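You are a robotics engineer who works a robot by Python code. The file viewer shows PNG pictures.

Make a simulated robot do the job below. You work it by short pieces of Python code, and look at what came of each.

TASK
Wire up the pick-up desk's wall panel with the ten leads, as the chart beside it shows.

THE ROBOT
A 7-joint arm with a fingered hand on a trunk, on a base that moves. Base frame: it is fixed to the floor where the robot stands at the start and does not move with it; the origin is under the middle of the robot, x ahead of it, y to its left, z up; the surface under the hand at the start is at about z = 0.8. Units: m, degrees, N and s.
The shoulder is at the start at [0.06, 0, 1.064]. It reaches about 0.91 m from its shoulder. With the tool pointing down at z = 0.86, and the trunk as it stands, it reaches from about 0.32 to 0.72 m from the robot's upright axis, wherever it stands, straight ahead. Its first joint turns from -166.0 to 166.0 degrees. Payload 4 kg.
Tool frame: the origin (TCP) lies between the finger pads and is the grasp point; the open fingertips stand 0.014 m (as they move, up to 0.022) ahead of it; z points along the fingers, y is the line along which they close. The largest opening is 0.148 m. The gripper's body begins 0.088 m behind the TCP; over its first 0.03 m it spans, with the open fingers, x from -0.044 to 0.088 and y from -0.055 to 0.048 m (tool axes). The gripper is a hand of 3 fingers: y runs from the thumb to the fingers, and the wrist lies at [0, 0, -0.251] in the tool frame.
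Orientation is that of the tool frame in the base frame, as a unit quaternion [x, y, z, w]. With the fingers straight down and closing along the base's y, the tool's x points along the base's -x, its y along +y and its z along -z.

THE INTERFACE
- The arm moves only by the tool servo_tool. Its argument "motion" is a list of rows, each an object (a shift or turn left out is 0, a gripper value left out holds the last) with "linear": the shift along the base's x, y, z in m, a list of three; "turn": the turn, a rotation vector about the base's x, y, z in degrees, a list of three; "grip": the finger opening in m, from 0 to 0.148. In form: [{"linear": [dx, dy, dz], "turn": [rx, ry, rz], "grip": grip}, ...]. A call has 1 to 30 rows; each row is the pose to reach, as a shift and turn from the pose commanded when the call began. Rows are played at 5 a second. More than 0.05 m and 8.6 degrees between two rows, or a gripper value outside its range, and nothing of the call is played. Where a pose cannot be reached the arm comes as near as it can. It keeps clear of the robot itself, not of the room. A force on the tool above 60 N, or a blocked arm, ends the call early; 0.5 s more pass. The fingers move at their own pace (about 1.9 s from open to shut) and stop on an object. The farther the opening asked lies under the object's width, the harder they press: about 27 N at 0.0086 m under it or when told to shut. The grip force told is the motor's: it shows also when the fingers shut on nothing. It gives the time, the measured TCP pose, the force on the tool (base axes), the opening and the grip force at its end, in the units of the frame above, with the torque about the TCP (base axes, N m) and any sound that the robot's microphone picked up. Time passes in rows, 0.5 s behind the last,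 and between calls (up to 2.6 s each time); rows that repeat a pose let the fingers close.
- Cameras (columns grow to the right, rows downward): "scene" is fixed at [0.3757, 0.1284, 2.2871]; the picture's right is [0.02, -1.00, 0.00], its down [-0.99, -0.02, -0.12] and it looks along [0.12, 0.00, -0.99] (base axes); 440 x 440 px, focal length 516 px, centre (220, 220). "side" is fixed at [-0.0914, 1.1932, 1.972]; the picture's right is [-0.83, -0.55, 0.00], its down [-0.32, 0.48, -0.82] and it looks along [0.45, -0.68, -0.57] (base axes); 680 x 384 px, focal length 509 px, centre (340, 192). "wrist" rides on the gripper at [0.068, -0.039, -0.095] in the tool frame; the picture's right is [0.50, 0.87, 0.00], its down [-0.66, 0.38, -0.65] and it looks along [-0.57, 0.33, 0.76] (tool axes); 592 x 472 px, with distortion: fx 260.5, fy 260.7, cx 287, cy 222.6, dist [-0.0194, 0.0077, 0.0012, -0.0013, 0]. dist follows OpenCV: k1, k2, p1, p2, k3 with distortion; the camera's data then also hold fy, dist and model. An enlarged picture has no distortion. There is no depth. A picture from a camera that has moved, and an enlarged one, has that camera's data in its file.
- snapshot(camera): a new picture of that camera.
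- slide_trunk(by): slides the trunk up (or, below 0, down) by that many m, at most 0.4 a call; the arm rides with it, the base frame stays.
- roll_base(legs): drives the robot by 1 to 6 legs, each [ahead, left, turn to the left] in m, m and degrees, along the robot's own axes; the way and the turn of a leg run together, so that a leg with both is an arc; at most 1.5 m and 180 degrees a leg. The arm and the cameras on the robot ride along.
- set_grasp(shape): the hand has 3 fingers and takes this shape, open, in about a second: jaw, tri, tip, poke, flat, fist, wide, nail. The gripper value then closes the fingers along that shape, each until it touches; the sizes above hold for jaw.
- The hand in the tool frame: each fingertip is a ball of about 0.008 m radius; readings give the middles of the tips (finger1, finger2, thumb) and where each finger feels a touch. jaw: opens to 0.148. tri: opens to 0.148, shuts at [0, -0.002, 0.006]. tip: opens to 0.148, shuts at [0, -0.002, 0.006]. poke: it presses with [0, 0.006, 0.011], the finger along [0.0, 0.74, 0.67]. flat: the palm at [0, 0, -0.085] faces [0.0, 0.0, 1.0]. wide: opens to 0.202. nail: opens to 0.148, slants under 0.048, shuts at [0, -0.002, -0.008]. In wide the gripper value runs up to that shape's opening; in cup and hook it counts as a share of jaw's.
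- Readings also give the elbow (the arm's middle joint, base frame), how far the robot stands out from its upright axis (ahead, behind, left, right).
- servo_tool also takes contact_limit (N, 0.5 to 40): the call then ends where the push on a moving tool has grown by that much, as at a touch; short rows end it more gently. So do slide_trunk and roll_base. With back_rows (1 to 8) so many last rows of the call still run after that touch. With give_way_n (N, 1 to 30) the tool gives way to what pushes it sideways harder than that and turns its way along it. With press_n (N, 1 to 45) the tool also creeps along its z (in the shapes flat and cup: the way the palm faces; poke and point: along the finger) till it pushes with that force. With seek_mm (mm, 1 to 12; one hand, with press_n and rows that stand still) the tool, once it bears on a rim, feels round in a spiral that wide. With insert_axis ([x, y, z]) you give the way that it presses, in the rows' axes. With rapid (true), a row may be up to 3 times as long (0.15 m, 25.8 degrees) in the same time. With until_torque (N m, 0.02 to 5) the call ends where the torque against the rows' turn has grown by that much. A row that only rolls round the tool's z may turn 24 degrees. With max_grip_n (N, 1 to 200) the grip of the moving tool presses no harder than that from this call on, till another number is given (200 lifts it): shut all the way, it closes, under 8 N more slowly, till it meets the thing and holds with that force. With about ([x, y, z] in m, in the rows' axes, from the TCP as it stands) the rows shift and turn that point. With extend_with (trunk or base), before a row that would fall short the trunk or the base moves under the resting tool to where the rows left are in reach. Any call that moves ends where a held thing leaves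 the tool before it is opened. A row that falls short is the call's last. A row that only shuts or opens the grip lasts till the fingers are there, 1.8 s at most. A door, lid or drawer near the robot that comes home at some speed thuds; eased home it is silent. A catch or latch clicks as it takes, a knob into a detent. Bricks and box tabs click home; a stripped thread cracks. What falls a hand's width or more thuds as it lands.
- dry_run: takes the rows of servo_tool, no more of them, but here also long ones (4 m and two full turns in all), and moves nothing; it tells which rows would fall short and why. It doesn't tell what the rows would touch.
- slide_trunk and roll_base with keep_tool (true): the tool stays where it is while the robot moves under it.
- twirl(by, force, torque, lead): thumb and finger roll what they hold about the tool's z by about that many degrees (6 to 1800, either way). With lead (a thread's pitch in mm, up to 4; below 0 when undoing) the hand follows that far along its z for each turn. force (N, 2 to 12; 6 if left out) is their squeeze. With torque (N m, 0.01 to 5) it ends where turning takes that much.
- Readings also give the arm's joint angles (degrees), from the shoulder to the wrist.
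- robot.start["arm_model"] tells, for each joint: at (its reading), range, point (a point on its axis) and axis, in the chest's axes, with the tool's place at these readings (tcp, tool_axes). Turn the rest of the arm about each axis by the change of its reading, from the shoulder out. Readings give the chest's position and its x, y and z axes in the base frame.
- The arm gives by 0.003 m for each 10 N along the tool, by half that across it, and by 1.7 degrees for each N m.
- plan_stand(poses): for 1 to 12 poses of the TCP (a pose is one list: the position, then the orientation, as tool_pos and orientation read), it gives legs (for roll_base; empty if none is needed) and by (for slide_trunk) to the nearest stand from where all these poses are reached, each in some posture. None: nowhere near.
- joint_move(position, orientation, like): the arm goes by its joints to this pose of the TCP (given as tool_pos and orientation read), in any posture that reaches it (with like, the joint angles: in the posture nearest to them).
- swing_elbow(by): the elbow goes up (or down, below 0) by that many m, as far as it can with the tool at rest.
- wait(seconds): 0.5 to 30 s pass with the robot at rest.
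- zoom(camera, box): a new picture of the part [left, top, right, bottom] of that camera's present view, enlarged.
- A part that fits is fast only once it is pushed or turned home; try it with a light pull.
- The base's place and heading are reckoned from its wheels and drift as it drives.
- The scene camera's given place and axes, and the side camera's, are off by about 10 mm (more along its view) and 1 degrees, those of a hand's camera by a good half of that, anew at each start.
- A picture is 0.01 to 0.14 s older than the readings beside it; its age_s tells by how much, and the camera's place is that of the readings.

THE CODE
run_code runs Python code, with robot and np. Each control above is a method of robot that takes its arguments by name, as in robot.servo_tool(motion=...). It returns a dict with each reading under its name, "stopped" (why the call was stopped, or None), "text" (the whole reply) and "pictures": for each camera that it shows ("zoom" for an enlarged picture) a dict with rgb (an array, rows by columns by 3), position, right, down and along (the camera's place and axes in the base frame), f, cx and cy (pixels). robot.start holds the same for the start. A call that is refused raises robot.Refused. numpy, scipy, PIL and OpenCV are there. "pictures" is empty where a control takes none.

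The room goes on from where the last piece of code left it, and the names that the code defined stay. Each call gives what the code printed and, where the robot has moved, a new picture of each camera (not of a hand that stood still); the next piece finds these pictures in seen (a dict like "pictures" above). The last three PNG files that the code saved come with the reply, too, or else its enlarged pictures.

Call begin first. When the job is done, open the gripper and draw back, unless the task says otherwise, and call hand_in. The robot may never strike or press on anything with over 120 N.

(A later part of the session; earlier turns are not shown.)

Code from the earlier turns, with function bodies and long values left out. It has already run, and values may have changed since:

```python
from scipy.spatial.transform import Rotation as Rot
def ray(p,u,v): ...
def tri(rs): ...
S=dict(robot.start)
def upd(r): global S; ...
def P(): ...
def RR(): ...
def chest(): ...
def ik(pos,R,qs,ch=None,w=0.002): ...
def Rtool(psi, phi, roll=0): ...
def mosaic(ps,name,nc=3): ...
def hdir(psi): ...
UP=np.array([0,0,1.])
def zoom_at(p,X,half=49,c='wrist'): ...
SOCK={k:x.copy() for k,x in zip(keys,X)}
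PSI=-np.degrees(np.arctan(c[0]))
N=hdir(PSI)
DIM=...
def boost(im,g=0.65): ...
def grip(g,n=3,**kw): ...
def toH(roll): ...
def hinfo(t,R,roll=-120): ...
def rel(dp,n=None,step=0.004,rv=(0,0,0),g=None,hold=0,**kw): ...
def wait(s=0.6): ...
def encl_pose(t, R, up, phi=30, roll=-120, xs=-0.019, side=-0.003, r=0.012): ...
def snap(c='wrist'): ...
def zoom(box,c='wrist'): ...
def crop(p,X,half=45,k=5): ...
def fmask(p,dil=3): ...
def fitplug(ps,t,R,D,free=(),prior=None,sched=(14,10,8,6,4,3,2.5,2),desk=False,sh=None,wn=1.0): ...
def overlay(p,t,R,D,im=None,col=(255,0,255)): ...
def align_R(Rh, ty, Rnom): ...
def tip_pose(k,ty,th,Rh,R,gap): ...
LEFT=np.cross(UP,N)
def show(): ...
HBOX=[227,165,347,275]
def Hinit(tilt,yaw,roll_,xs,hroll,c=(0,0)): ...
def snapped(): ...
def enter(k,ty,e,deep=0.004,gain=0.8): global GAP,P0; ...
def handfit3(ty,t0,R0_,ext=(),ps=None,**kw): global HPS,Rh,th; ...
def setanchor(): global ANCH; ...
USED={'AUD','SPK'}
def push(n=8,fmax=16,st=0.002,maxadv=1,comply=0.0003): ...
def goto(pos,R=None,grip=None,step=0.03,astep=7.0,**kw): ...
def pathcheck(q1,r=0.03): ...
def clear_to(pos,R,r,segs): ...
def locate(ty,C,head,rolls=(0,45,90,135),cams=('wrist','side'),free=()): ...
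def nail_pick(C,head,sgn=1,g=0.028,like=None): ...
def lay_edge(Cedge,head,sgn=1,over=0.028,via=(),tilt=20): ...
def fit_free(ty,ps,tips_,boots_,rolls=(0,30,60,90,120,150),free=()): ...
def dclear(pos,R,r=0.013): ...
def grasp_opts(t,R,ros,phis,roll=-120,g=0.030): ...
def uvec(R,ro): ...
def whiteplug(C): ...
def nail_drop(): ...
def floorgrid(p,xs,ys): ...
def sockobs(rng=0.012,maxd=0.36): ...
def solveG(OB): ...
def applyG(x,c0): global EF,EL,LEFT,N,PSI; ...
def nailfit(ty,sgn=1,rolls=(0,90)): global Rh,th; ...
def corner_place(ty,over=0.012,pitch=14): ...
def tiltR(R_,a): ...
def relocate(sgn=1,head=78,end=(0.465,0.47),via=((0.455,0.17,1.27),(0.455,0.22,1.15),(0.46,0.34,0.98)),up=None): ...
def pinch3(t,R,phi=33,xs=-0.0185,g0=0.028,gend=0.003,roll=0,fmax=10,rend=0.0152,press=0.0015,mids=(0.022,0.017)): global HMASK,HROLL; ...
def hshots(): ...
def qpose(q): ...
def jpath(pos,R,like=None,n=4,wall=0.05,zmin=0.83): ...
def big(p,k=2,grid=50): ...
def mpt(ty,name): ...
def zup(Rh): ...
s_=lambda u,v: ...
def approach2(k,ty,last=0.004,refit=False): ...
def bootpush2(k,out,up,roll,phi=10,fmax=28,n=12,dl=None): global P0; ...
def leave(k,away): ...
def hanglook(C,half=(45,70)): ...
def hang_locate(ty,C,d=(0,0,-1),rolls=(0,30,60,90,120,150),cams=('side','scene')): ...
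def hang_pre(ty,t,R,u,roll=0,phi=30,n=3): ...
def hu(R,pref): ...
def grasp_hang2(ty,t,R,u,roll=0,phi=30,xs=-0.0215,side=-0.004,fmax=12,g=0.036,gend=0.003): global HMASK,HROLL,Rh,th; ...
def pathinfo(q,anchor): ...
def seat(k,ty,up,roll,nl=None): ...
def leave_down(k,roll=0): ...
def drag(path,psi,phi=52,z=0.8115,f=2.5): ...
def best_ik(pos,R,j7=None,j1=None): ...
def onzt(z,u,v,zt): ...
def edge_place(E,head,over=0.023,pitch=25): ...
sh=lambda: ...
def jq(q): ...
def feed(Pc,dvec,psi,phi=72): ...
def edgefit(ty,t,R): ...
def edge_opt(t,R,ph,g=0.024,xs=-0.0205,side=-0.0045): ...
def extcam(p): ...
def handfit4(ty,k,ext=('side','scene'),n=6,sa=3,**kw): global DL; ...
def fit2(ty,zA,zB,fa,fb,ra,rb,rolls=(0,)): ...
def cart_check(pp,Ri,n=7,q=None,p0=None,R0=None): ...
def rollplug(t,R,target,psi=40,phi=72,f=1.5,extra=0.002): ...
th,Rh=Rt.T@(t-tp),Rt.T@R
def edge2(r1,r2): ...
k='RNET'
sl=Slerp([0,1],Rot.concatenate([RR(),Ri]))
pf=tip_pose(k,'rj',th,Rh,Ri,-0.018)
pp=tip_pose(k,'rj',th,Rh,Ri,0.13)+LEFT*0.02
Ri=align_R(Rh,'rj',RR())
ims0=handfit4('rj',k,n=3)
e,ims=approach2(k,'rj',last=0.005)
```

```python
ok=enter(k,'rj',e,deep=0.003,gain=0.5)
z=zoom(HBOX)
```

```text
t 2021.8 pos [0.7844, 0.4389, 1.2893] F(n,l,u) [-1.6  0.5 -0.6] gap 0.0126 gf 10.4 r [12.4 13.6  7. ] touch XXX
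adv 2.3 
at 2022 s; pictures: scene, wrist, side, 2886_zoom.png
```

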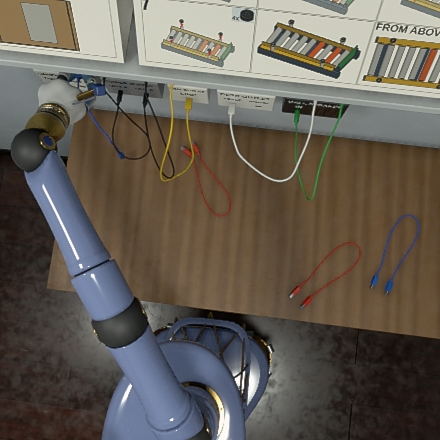

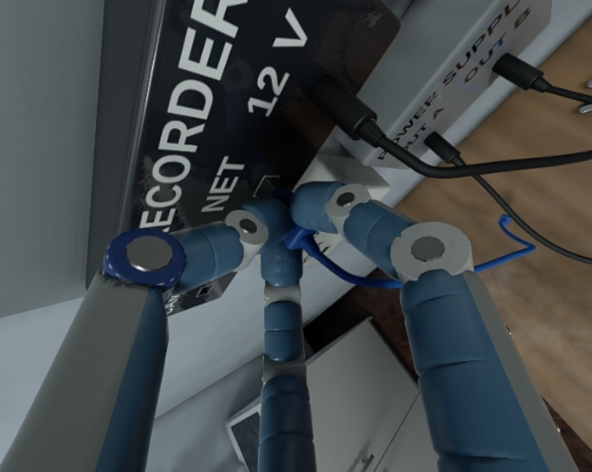

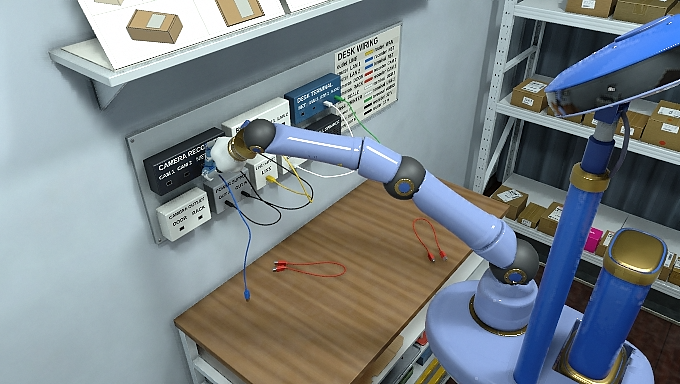

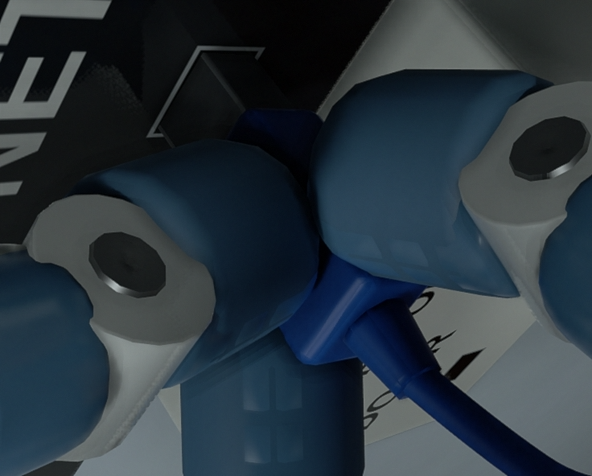

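```python
got=push(10,fmax=14.5,st=0.002,maxadv=0.017); print(got); show(); print(S['joint angles'])
z=zoom(HBOX); mosaic([boost(z['rgb'],0.5)],'m.png',1)
```

```text
adv 2.2 [-2.8 -0.   0.2] gap 0.0126  
    adv 4.9 [-4.4 -0.3 -0.2] gap 0.0121  
    adv 8.2 [-4.4 -0.  -0.2] gap 0.013  
    adv 7.6 [-5.9 -0.2  0.1] gap 0.0113  
    adv 9.1 [-8.4 -0.4  0.1] gap 0.0112  
    adv 10.1 [-11.1   0.1  -1.2] gap 0.0131  
    adv 11.9 [-12.5  -0.6  -0.4] gap 0.0114  
    adv 14.6 [-10.8  -0.1   0.3] gap 0.0124 SNAP 
    adv 15.8 [-9.2  1.  -0.2] gap 0.0127  
    adv 16.8 [-11.5   1.1   0.2] gap 0.0124  
True
t 2034.9 pos [0.7986, 0.4357, 1.2896] F(n,l,u) [-11.5   1.1   0.2] gap 0.0124 gf 10.2 r [13.4 14.1  5.3] touch XXX
  ! out of reach, approached as far as the arm can: row 5 (row 5: the arm is stretched; short by 0.003 m and 0.0 degrees)
[-26.3, 57.4, 15.0, 13.9, 139.8, -63.5, 34.4]
at 2035 s; pictures: scene, wrist, side, m.png
```

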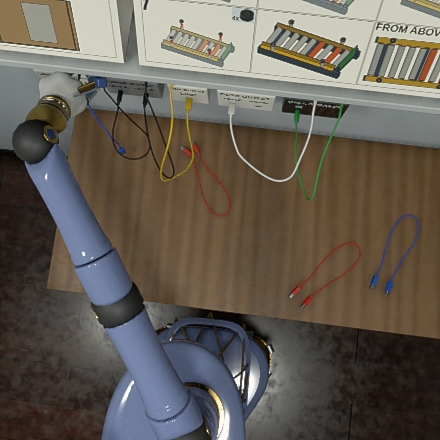

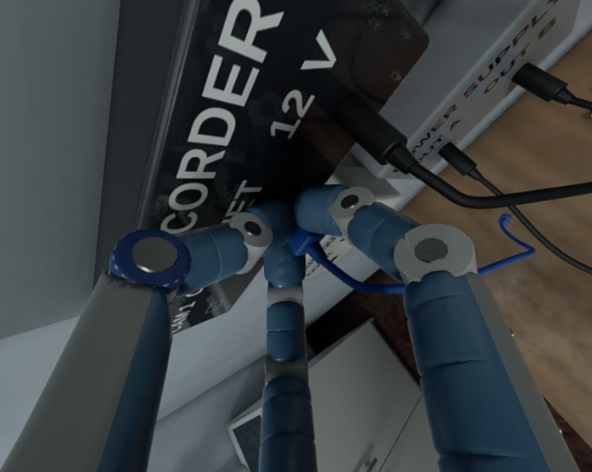

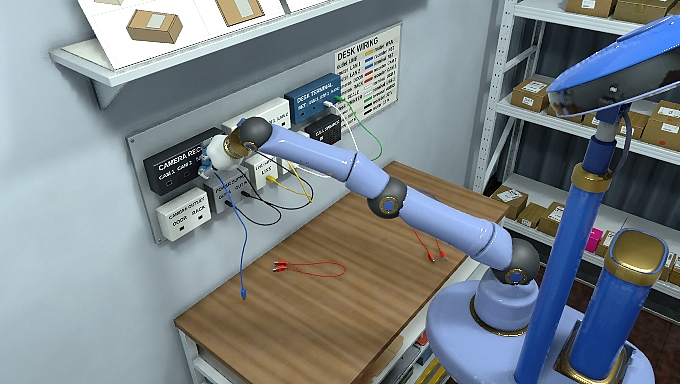

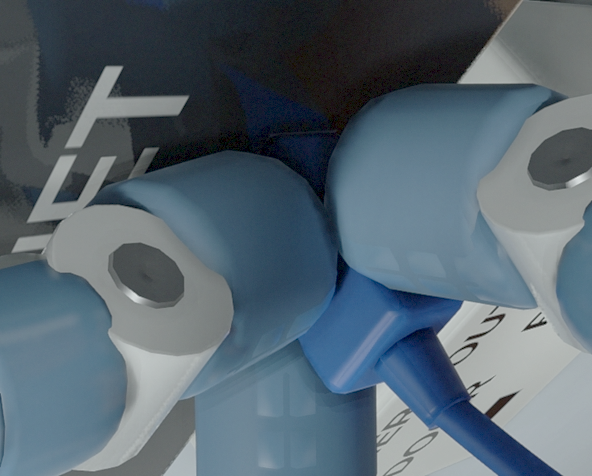

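```python
def leave2(k,away,g=0.034,back=0.07,far=0.03):
    rel(-N*0.005,step=0.0015,hold=1); grip(g,4,max_grip_n=200); USED.add(k); show()
    rel(-N*0.008+away*0.006,step=0.003,contact_limit=3); st=S['stopped']
    if not st: rel(-N*0.02+away*0.035,step=0.005,contact_limit=3); st=S['stopped']
    if not st: rel(-N*back+away*far,step=0.012,contact_limit=4); st=S['stopped']
    wait(1); show(); print('STOP' if st else 'clear')
leave2('RNET',UP); print(S['joint angles']); wait(3)
a,b=hanglook(np.array([0.74,0.43,0.855])); c=zoom_at(snap('side'),SOCK['RNET'],57,'side'); mosaic([a,b,c],'m.png',2)
```

```text
t 2038.9 pos [0.7914, 0.4354, 1.2883] F(n,l,u) [-6.9  0.  -1.8] gap 0.0342 gf 0.0 r [24.6 25.  20.4] touch --X
t 2047.0 pos [0.7002, 0.4458, 1.3583] F(n,l,u) [0.1 0.  0.1] gap 0.0353 gf 0.1 r [24.6 25.  25.7] touch ---
clear
[-25.9, 29.7, 14.9, 52.1, 137.1, -58.6, 47.8]
at 2050 s; pictures: scene, wrist, side, m.png
```

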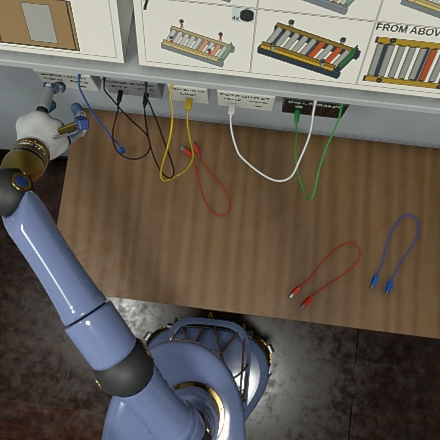

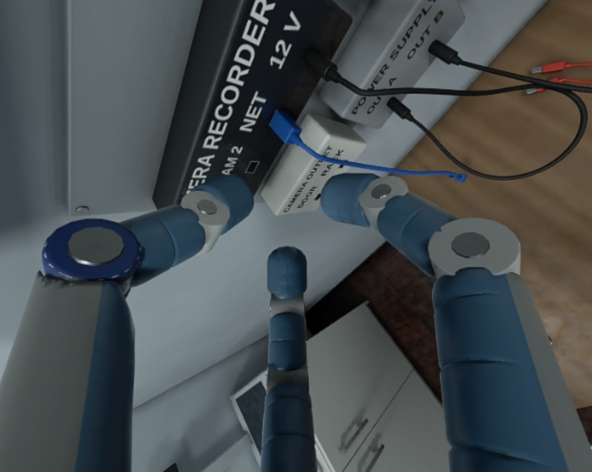

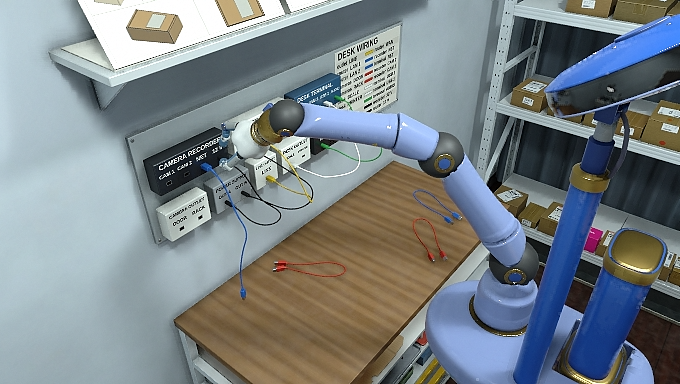

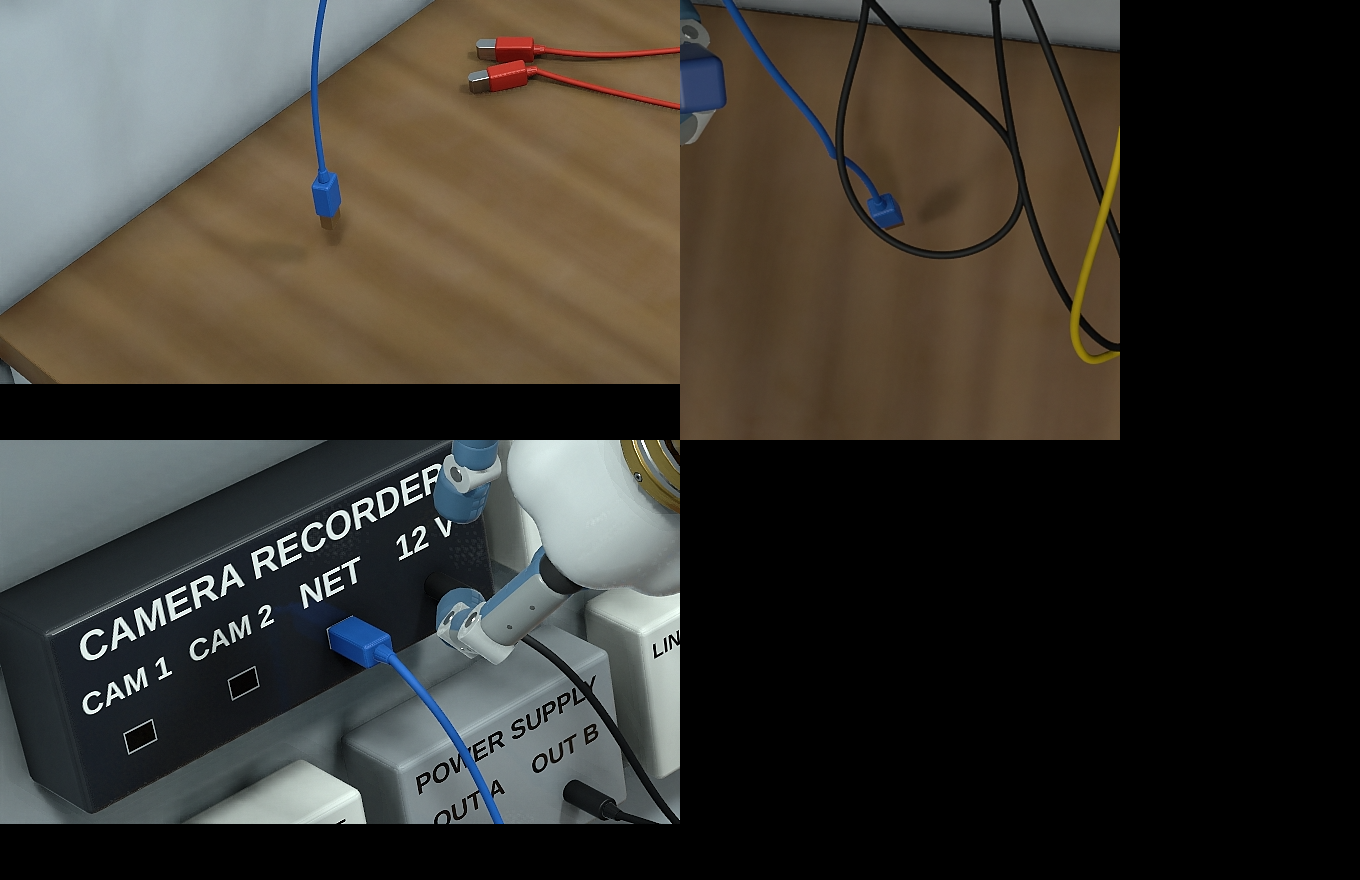

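```python
C,er=tri([ray(a,326,196),ray(b,204,211)]); print(C,er)
t,R,ims=hang_locate('rj',C); mosaic(ims,'m.png',2)
for nm,u in (('wide',hu(R,170)),('wide-',-hu(R,170)),('narrow',R[:,1]*np.sign(R[:,1]@hdir(130)))):
  for ro in (0,-120):
    gp,gR=encl_pose(t,R,u,30,ro,xs=-0.0225,side=-0.005)
    q,e,a_=best_ik(gp,gR); w=gp-gR.apply([0,0,0.251]); cam=gp+gR.apply([0.068,-0.039,-0.095])
    print(nm,int(np.degrees(np.arctan2(u[1],u[0]))),ro,q.round(0),round(e,4),'wrist',w.round(3),'cam',cam.round(3))
for ro in (0,-120):
    Rf=Rtool(PSI,25,ro); print(ro,best_ik(SOCK['LAN1']-N*0.02,Rf))
```

```text
[0.7442 0.4379 0.856 ] [np.float64(0.00020802010798270977), np.float64(0.00020802010798235654)]
hang [0.7443 0.4371 0.8441] [-0.01   0.006 -1.   ] wide normal heading [(0.54, 20), (0.53, -160), (0.4, 128), (0.39, 142)] [array([ 0.2, -0.1])]
wide -159 0 [-20.  65.   2.  63.   2.  23.  -7.] 0.0 wrist [0.626 0.391 1.086] cam [0.643 0.471 0.932]
wide -159 -120 [ -18.   65.    7.   63.   -7.   23. -121.] 0.0 wrist [0.626 0.391 1.086] cam [0.689 0.344 0.931]
wide- 20 0 [-18.  89.  53.  13. 126. -87.   2.] 0.0765 wrist [0.867 0.48  1.084] cam [0.847 0.402 0.93 ]
wide- 20 -120 [-23.  86.   2.  13.  -3.  84.  57.] 0.0764 wrist [0.867 0.48  1.084] cam [0.801 0.529 0.931]
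narrow 110 0 [-34.  89. -11.  13. -18.  73. 100.] 0.0267 wrist [0.702 0.556 1.086] cam [0.78  0.539 0.931]
narrow 110 -120 [-33.  89.  -5.  13. -24.  74. -20.] 0.0267 wrist [0.702 0.556 1.086] cam [0.652 0.492 0.932]
0 (array([  -4.567 ,   23.916 ,    0.8885,   82.4381,  -35.572 ,   10.7258, -142.3848]), np.float64(2.8116466075679674e-06), np.float64(0.0025753418409194704))
-120 (array([-15.1755,  24.4129, -13.952 ,  82.4418,  -6.032 ,   9.0695,  72.7263]), np.float64(7.21168124314656e-06), np.float64(0.006934929188568643))
at 2050 s; pictures: m.png
```

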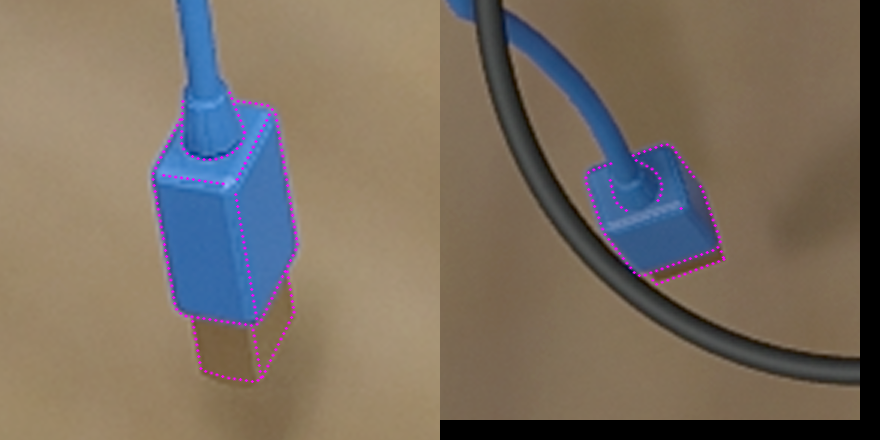

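```python
goto(P()-N*0.10+LEFT*0.03,RR(),step=0.02); upd(robot.slide_trunk(by=-0.07)); print(chest()[0],P(),S['joint angles'])
u=hdir(192); gp,gR=encl_pose(t,R,u,30,-120,xs=-0.0225,side=-0.005); pre=gp+u*0.105+UP*0.06+LEFT*0.03
q,e,a_=best_ik(pre,gR); print(q.round(0),e,pathcheck(q),pathinfo(q,SOCK['RNET']))
qa=np.array(S['joint angles'])
for f in np.linspace(0,1,7):
    p_,R_=qpose(qa+(q-qa)*f); print((p_-R_.apply([0,0,0.251])).round(2),(p_+R_.apply([0.068,-0.039,-0.095])).round(2))
```

```text
[-0.0088  0.236   1.0822] [0.6032 0.4888 1.2898] [-33.9, 16.9, 14.1, 71.7, 132.3, -59.2, 61.8]
[ -30.   38.   -3.   92.   -7.   21. -104.] 9.994966700406236e-07 (0.076, 0.899) ([0.219, 0.153, 0.126, 0.143, 0.205, 0.296, 0.392], [[0.6, 0.49, 1.29], [0.67, 0.48, 1.31], [0.71, 0.5, 1.3], [0.73, 0.54, 1.25], [0.72, 0.56, 1.15], [0.69, 0.53, 1.03], [0.64, 0.44, 0.93]])
[0.41 0.51 1.44] [0.54 0.43 1.38]
[0.44 0.5  1.39] [0.61 0.46 1.41]
[0.47 0.49 1.34] [0.63 0.54 1.38]
[0.49 0.48 1.29] [0.62 0.59 1.28]
[0.51 0.46 1.24] [0.6  0.57 1.14]
[0.52 0.44 1.19] [0.58 0.47 1.03]
[0.52 0.42 1.15] [0.58 0.36 0.99]
at 2053 s; pictures: scene, wrist, side
```

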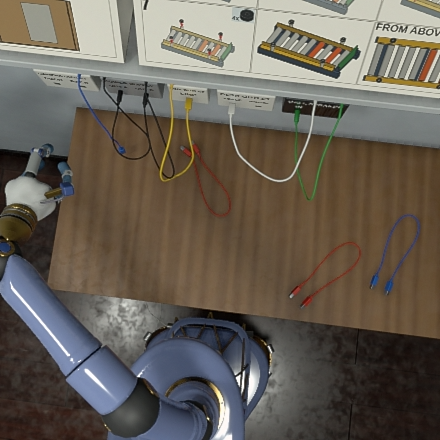

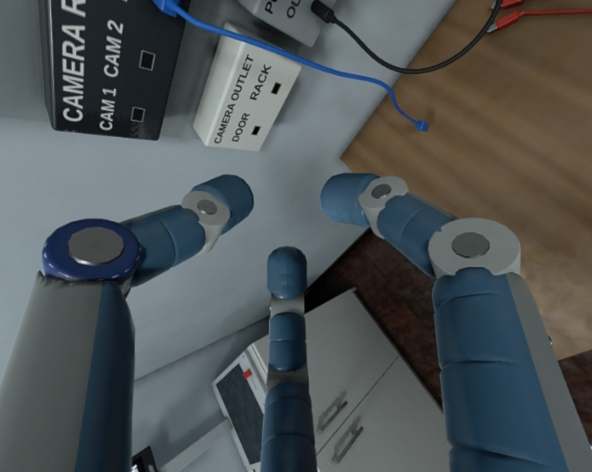

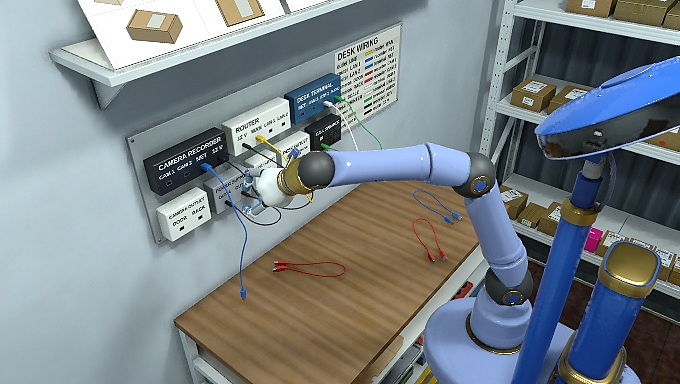

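```python
goto(P()-N*0.05+LEFT*0.02,RR(),step=0.02); grip(0.05,2); jpath(pre,gR,like=q,n=5)
goto(gp+u*0.055+UP*0.01,gR,step=0.01); wait(1.5)
C=t-R[:,0]*0.013; ps=[zoom_at(snap(),C,62),crop(zoom_at(snap('side'),C,57,'side'),C,55,4)]
for p in ps: p['mask']=fmask(p)
t1,R1,D,sco=fitplug(ps,t,R,DIM['rj'],sched=(30,20,12,8,6,4,3,2),wn=0.5); print('moved',((t1-t)*1000).round(1),R1[:,0].round(3),int(np.degrees(np.arctan2(R1[1,2],R1[0,2]))),round(sco,2),ps[1]['SH'])
mosaic([overlay(p,t1,R1,D) for p in ps],'m.png',2)
```

```text
jpath [-29.1, 37.8, -2.5, 92.0, -7.5, 20.9, -104.2] 0.097 0.899
moved [-0.7  1.2  0.5] [-0.01   0.003 -1.   ] 24 0.43 [-0.0001  0.0006]
at 2065 s; pictures: scene, wrist, side, m.png
```

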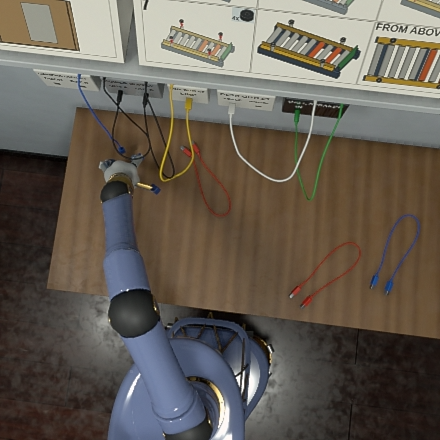

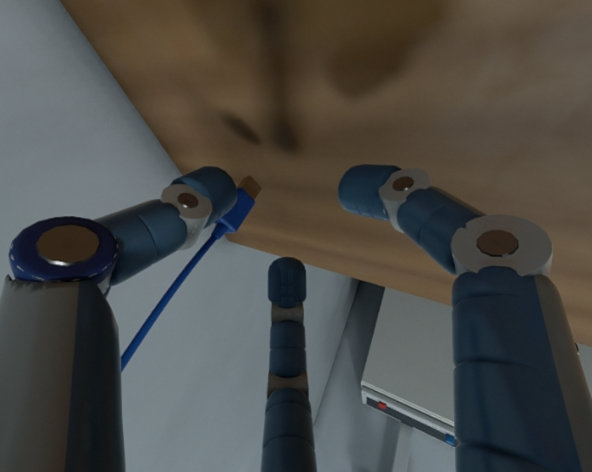

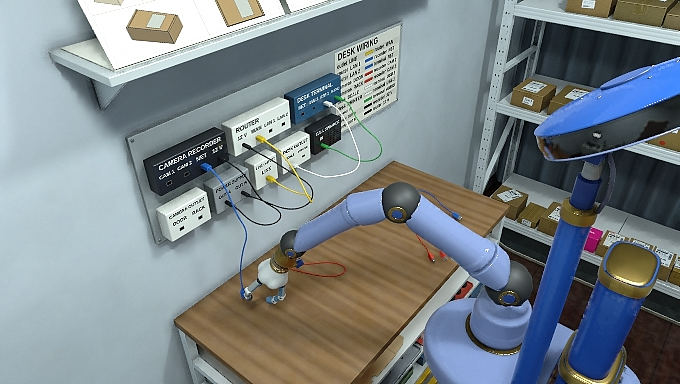

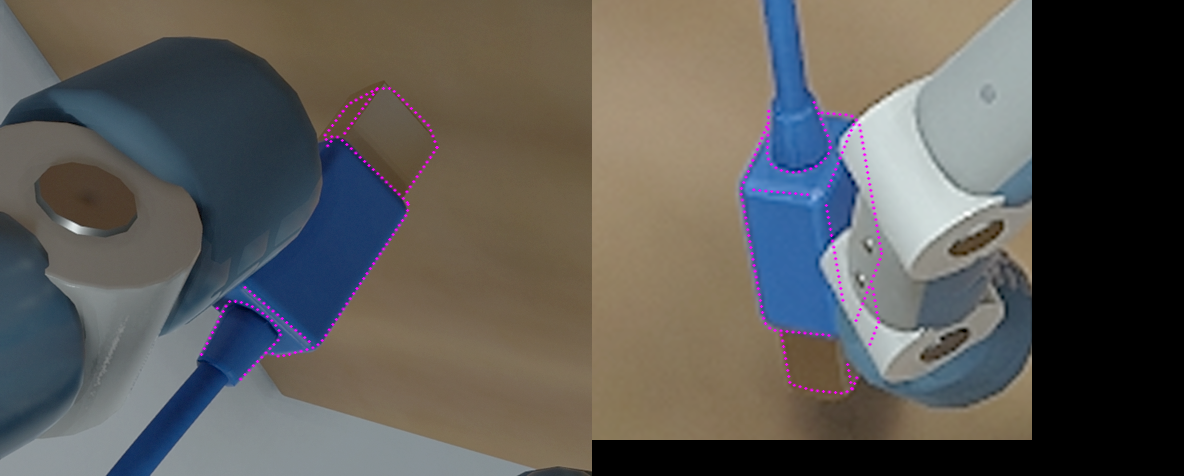

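```python
u=hdir(197)
ims=grasp_hang2('rj',t1,R1,u,-120,phi=30,xs=-0.0205,side=-0.003,fmax=10,g=0.036,gend=0.004); mosaic(ims,'m.png',3); print(S['joint angles'])
```

```text
t 2074.3 pos [0.7387, 0.4358, 0.8671] F(n,l,u) [0.1 0.1 0.2] gap 0.0183 gf 6.5 r [12.3 14.9 15.5] touch XXX
nominal front(fwd,left,up) [21.37 -1.4   5.89] yaw,tilt,roll [ -0.3  30.4 173.3]
t 2077.3 pos [0.7386, 0.4357, 0.8671] F(n,l,u) [ 0.   0.  -0.2] gap 0.0183 gf 8.1 r [13.5 14.8 15.5] touch XXX
[-20.0, 57.4, 4.3, 65.8, -6.0, 27.2, -117.1]
at 2077 s; pictures: scene, wrist, side, m.png
```

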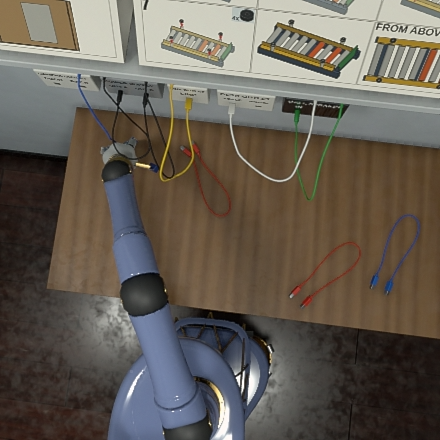

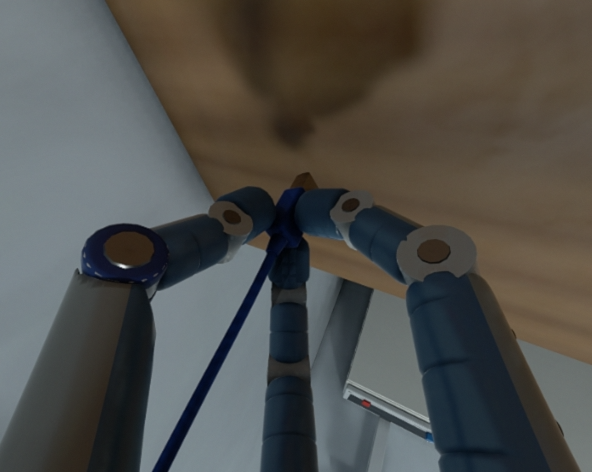

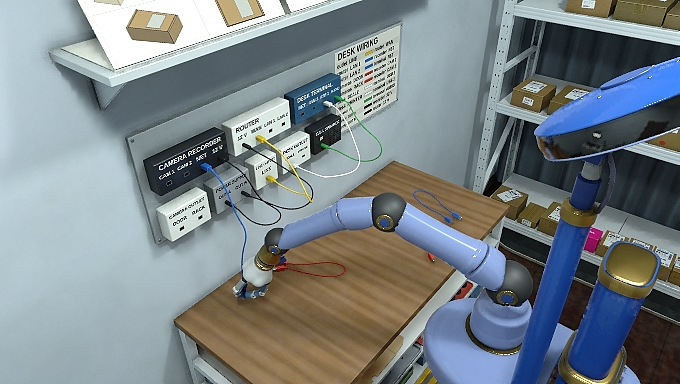

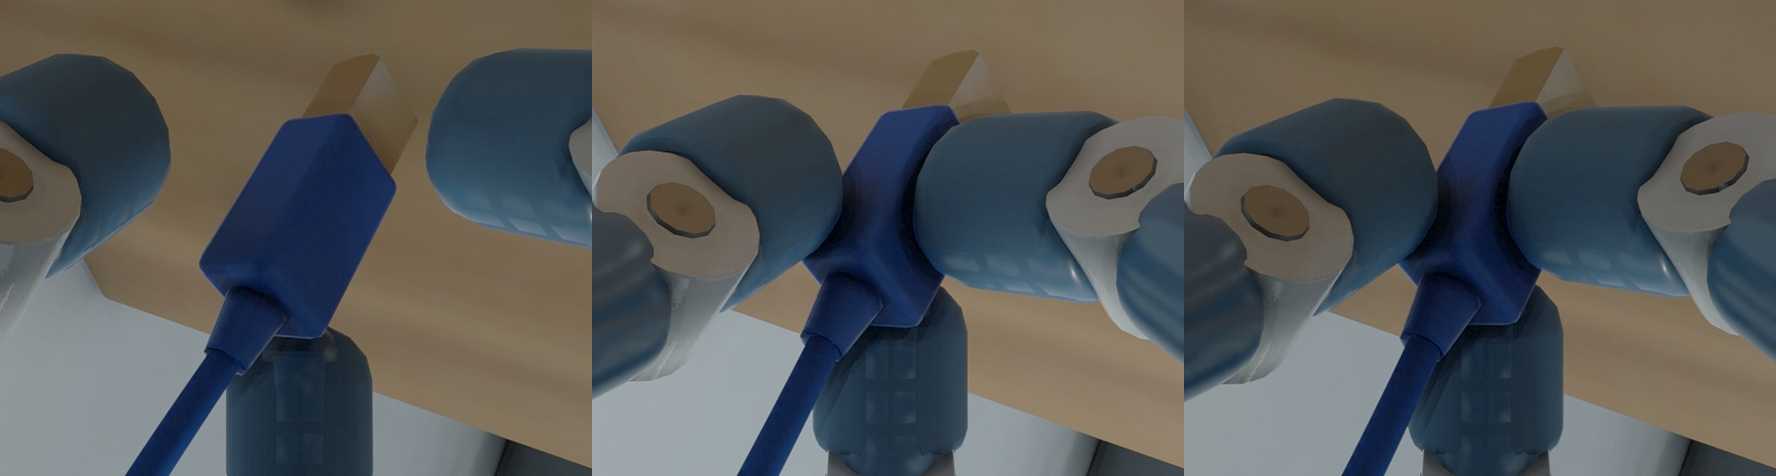

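```python
R0_=RR(); goto(np.array([0.66,0.45,0.93]),R0_,step=0.01)
R1_=tiltR(R0_,12); goto(np.array([0.55,0.45,1.05]),R1_,step=0.012); show(); print(S['joint angles'])
for i in range(3):
    Rn=RR()*Rot.from_rotvec([0,0,np.radians(60)]); goto(np.array([0.555,0.45,1.07+0.03*i]),Rn,astep=6); show(); print(S['joint angles'])
wait(1)
```

```text
t 2083.3 pos [0.551, 0.4491, 1.0493] F(n,l,u) [0.7 0.1 0.6] gap 0.0189 gf 9.3 r [11.6 14.  15.5] touch XXX
[-56.4, 12.9, -24.5, 115.0, -23.0, 14.4, -89.9]
t 2086.1 pos [0.5552, 0.4502, 1.0692] F(n,l,u) [ 0.4 -0.9 -1.2] gap 0.019 gf 10.4 r [11.6 14.  15.5] touch XXX
[-66.3, 13.0, -36.1, 112.0, -9.3, 18.0, -43.2]
t 2088.7 pos [0.5535, 0.4499, 1.1011] F(n,l,u) [-0.7 -0.6  0. ] gap 0.0183 gf 7.5 r [11.1 14.9 15.5] touch XXX
[-82.6, 14.0, -55.1, 108.6, 3.7, 23.5, 5.1]
t 2091.2 pos [0.5557, 0.4514, 1.1287] F(n,l,u) [-0.3 -0.3 -0.1] gap 0.0185 gf 7.0 r [12.2 15.4 15.5] touch XXX
[-94.5, 17.9, -71.4, 105.2, 17.4, 28.8, 53.3]
at 2092 s; pictures: scene, wrist, side
```

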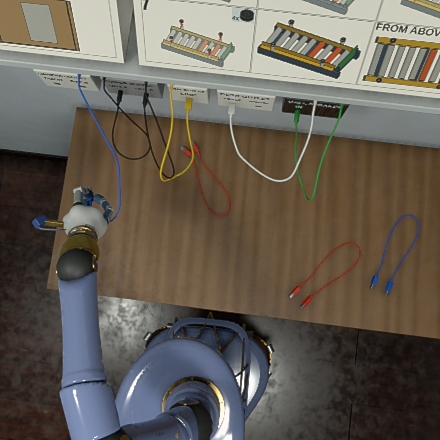

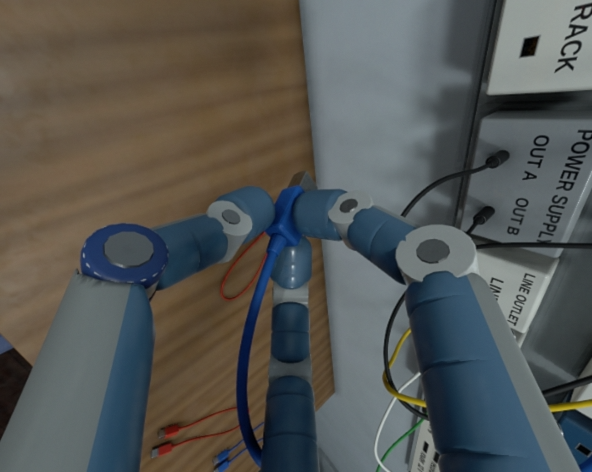

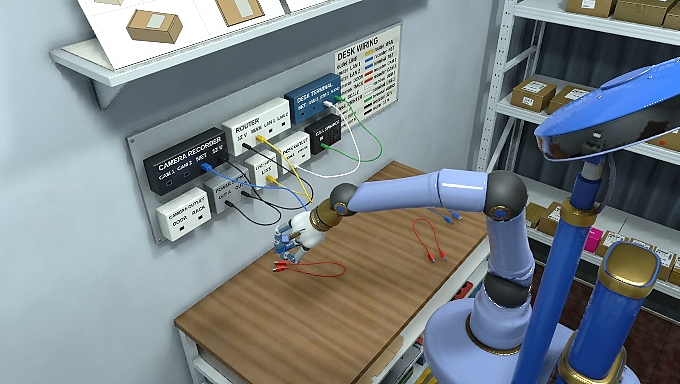

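```python
k='LAN1'; Rf=Rtool(PSI,30,-120)
goto(np.array([0.61,0.44,1.34]),Rf,step=0.012,astep=4); wait(1); show(); im0=snap('side')['rgb']; im1=snap('scene')['rgb']
goto(np.array([0.625,0.33,1.35]),Rf,step=0.008,contact_limit=4); wait(1); show(); print(S['joint angles']); mosaic([im0,im1],'m.png',2)
```

```text
t 2097.5 pos [0.6115, 0.4398, 1.3411] F(n,l,u) [ 0.4 -0.3 -0.1] gap 0.0185 gf 7.3 r [10.6 15.4 15.5] touch XXX
t 2103.4 pos [0.6232, 0.3297, 1.3484] F(n,l,u) [-0.2 -0.1 -0.3] gap 0.0187 gf 7.0 r [10.6 15.4 15.5] touch XXX
[-93.0, 21.3, -91.4, 81.5, 12.9, 39.2, 69.9]
at 2103 s; pictures: scene, wrist, side, m.png
```

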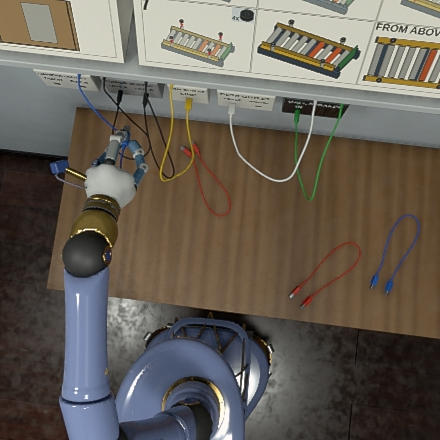

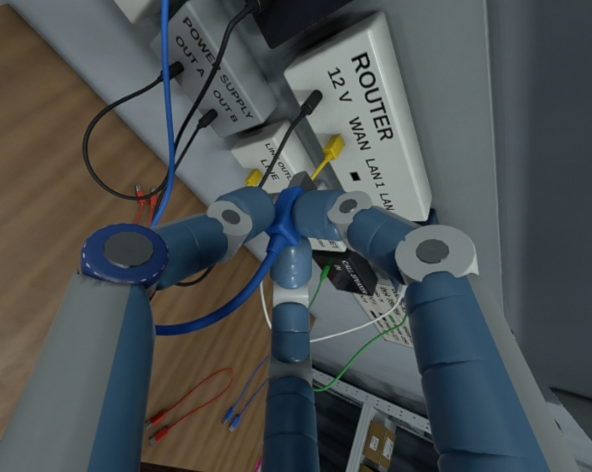

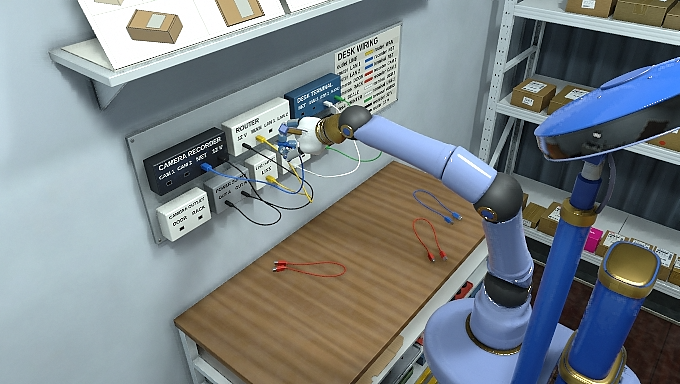

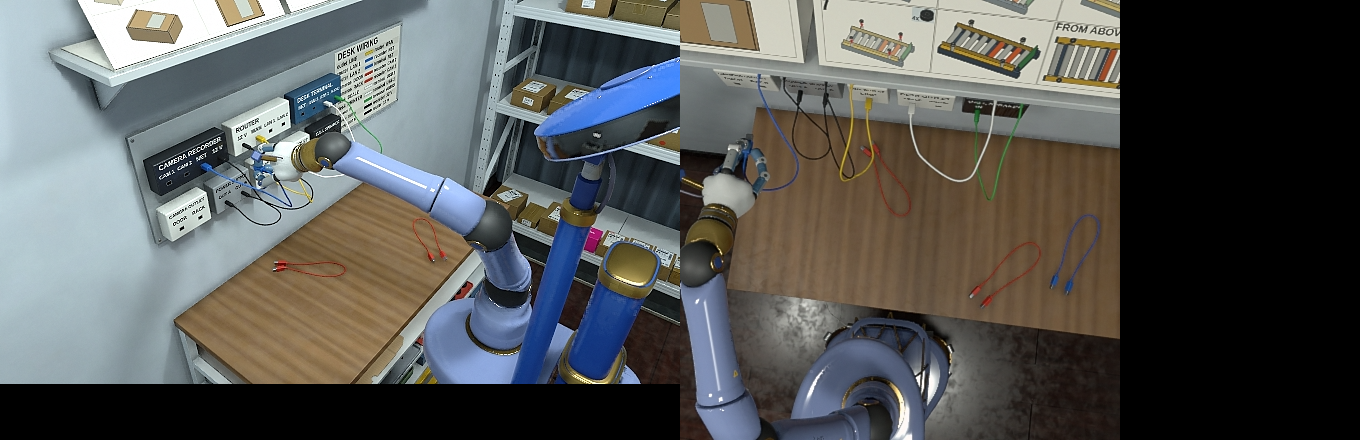

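```python
pp=tip_pose(k,'rj',th,Rh,Rf,0.075)
goto(pp+UP*0.05,Rf,step=0.008,contact_limit=4); goto(pp+UP*0.01,Rf,step=0.008,contact_limit=4); wait(1.5); show(); print(S['joint angles'])
HMASK=None; ims=handfit4('rj',k,n=10,sa=5); mosaic(ims,'m.png',3)
```

```text
t 2112.9 pos [0.6779, 0.2073, 1.2937] F(n,l,u) [ 0.1  0.2 -0.2] gap 0.0186 gf 7.0 r [10.6 13.9 15.5] touch XXX
[-59.2, 16.5, -66.4, 86.0, 25.4, 27.4, 48.2]
DL [ 1.3 -0.3  0.5] ['LAN1', 'LAN2']
    front(fwd,left,up) [22.67  0.08  5.87] yaw,tilt,roll [ -0.8  24.8 173.8] 0.41 [array([-0.4,  0.2]), array([-0.1,  0. ])]
    front(fwd,left,up) [22.74  0.09  5.82] yaw,tilt,roll [ -0.9  24.7 172.3] 0.39 [array([-0.5,  0.4]), array([-0., -0.])]
    front(fwd,left,up) [19.86  2.05  8.3 ] yaw,tilt,roll [ -0.   27.5 179.9] 0.34 [array([-1.3, -1.6]), array([-1.3, -1.2])]
at 2113 s; pictures: scene, wrist, side, m.png
```

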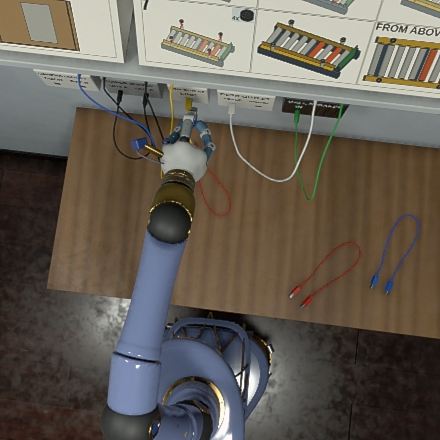

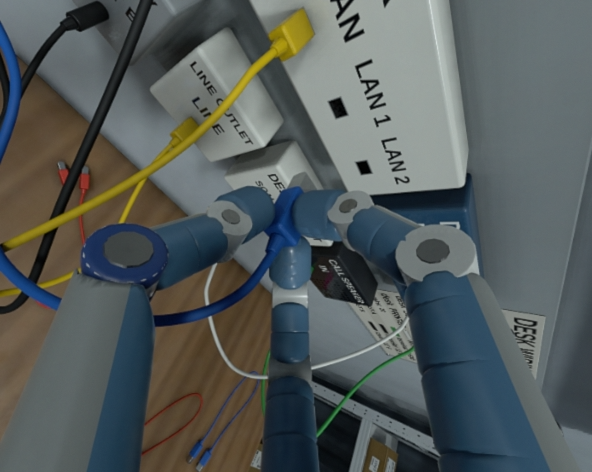

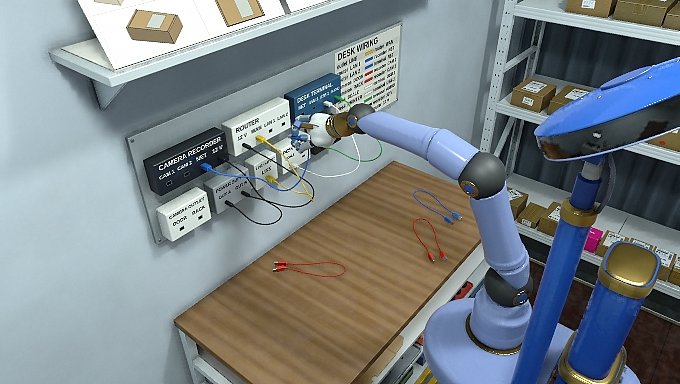

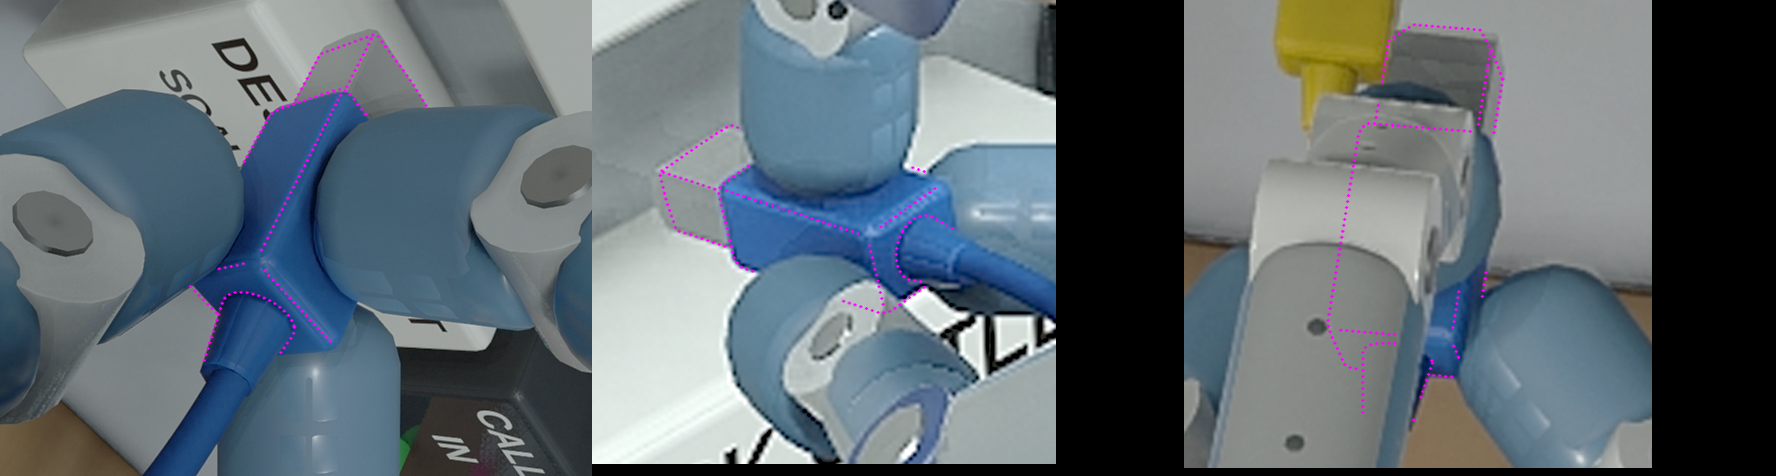

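```python
setanchor()
Ri=align_R(Rh,'rj',RR()); goto(tip_pose(k,'rj',th,Rh,Ri,0.06),Ri,step=0.006,astep=3); wait(1)
ims0=handfit4('rj',k,n=5); setanchor()
e,ims=approach2(k,'rj',last=0.005); show(); print(S['joint angles']); mosaic(ims0+ims,'m.png',2)
```

```text
DL [ 0.6 -0.7 -0.2] ['LAN1', 'LAN2']
    front(fwd,left,up) [22.06  0.64  6.03] yaw,tilt,roll [ -1.2  24.3 169.7] 0.34 [array([-0.2, -0.2]), array([0.5, 0.6])]
    front(fwd,left,up) [22.06  0.65  6.04] yaw,tilt,roll [ -1.2  24.3 169.7] 0.34 [array([-0.3, -0.2]), array([0.5, 0.5])]
    front(fwd,left,up) [25.18 -0.82  5.11] yaw,tilt,roll [  4.6  26.7 179.4] 0.34 [array([-0.6,  0.4]), array([ 0.7, -1.1])]
LAN1: cam [ 0.9 -0.2  1.3] [] 1.54 | err n,l,u [14.64  0.88 -1.02] | plug ypr [  -0.3    0.3 -180. ] | fit 0.00 front(fwd,left,up) [22.06  0.64  6.03] yaw,tilt,roll [ -1.2  24.3 169.7] gap 0.0170
LAN1: cam [-0.  -1.1  0.6] [] 1.04 | err n,l,u [ 4.89  1.11 -0.11] | plug ypr [   0.2   -0.2 -180. ] | fit 0.00 front(fwd,left,up) [22.06  0.64  6.03] yaw,tilt,roll [ -1.2  24.3 169.7] gap 0.0170
t 2121.1 pos [0.7446, 0.1959, 1.2823] F(n,l,u) [-0.1  0.4 -0.1] gap 0.017 gf 7.0 r [11.9 13.6 15.5] touch XXX
[-33.0, 22.7, -43.4, 79.0, 51.3, 22.7, 32.2]
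at 2121 s; pictures: scene, wrist, side, m.png
```

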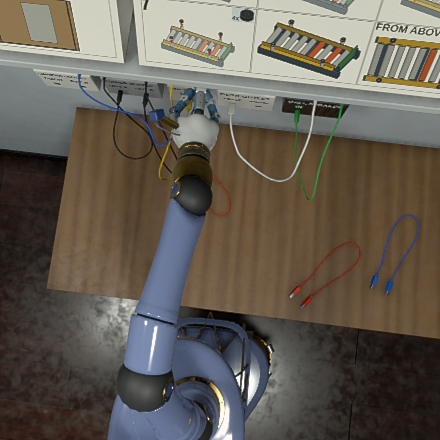

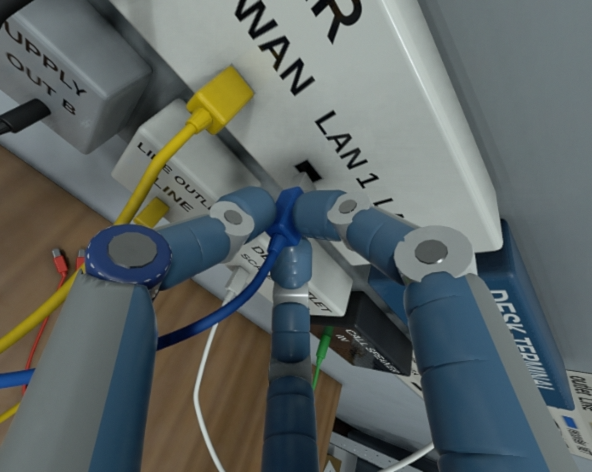

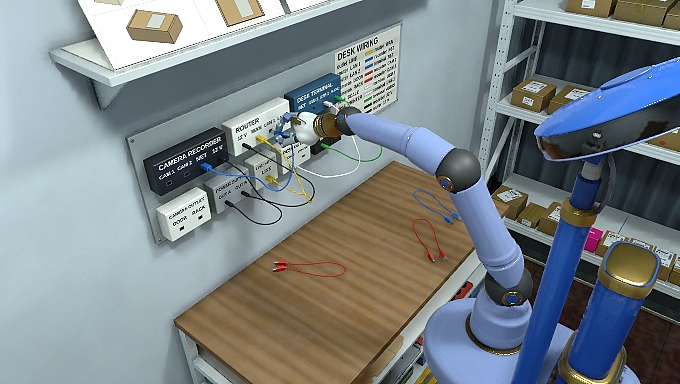

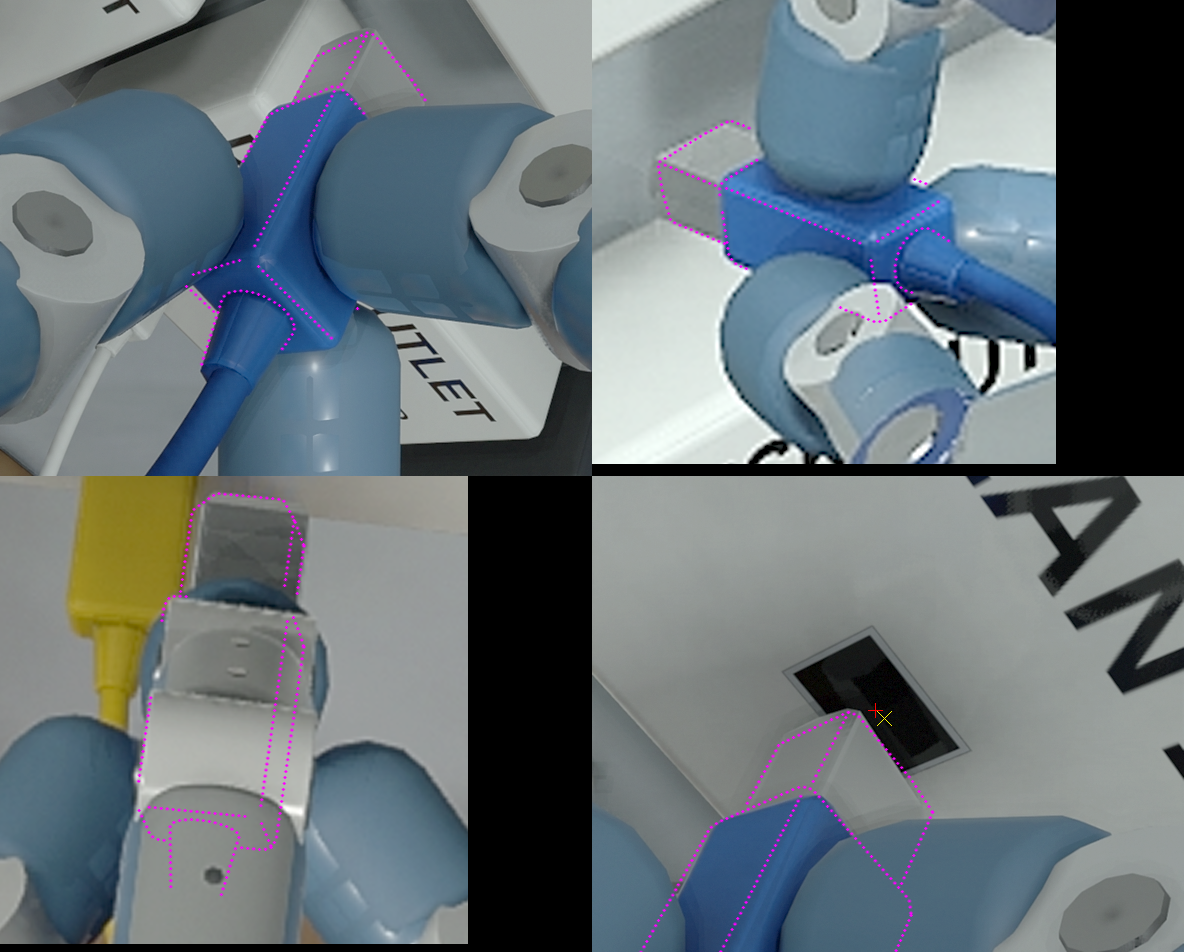

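```python
ps=HPS
mosaic([np.where(p['mask'][...,None]>0,boost(p['rgb'])//3,boost(p['rgb'])) for p in ps],'m2.png',3)
res=[]
for (tt,yy,rr,f_,l_,u_) in [(24.8,-0.8,173.8,22.7,0.1,5.9),(26.7,4.6,179.4,25.2,-0.8,5.1),(25,1,176,23.5,-0.4,5.5),(25,0,178,23.5,-0.8,5.8)]:
    t0,R0_=Hinit(tt,yy,rr,-0.018,-120); Lm=np.array([[0,0,1],[-1,0,0],[0,-1,0.]]); t0=toH(-120).T@Lm.T@np.array([f_,l_,u_])/1000
    t_,R_,D,sco=fitplug(ps,t0,R0_,DIM['rj'],free=('nl',),sched=(10,8,6,4,3,2,2)); print(hinfo(t_,R_,-120),round(sco,2),round(D['nl']*1000,1),[np.round(p['SH']*1000,1) for p in ps[1:]]); res.append((sco,t_,R_,D,[p['SH'].copy() for p in ps]))
sco,t_,R_,D,SH=max(res,key=lambda r:r[0])
for p,s_ in zip(ps,SH): p['SH']=s_
mosaic([overlay(p,t_,R_,D) for p in ps],'m.png',3)
```

```text
front(fwd,left,up) [22.4   0.28  5.83] yaw,tilt,roll [ -1.5  24.2 174.2] 0.44 13.6 [array([-0.2, -0.2]), array([1.1, 0.2])]
front(fwd,left,up) [25.15 -0.86  5.07] yaw,tilt,roll [  4.3  26.6 179.8] 0.36 13.4 [array([-0.5,  0.4]), array([ 0.7, -1.2])]
front(fwd,left,up) [25.16 -0.85  5.27] yaw,tilt,roll [  4.   27.2 175.9] 0.36 13.0 [array([-0.5,  0.4]), array([ 0.6, -1. ])]
front(fwd,left,up) [25.28 -0.87  5.03] yaw,tilt,roll [  4.3  26.6 179.4] 0.38 13.3 [array([-0.6,  0.5]), array([ 0.7, -1.2])]
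at 2121 s; pictures: m2.png, m.png
```

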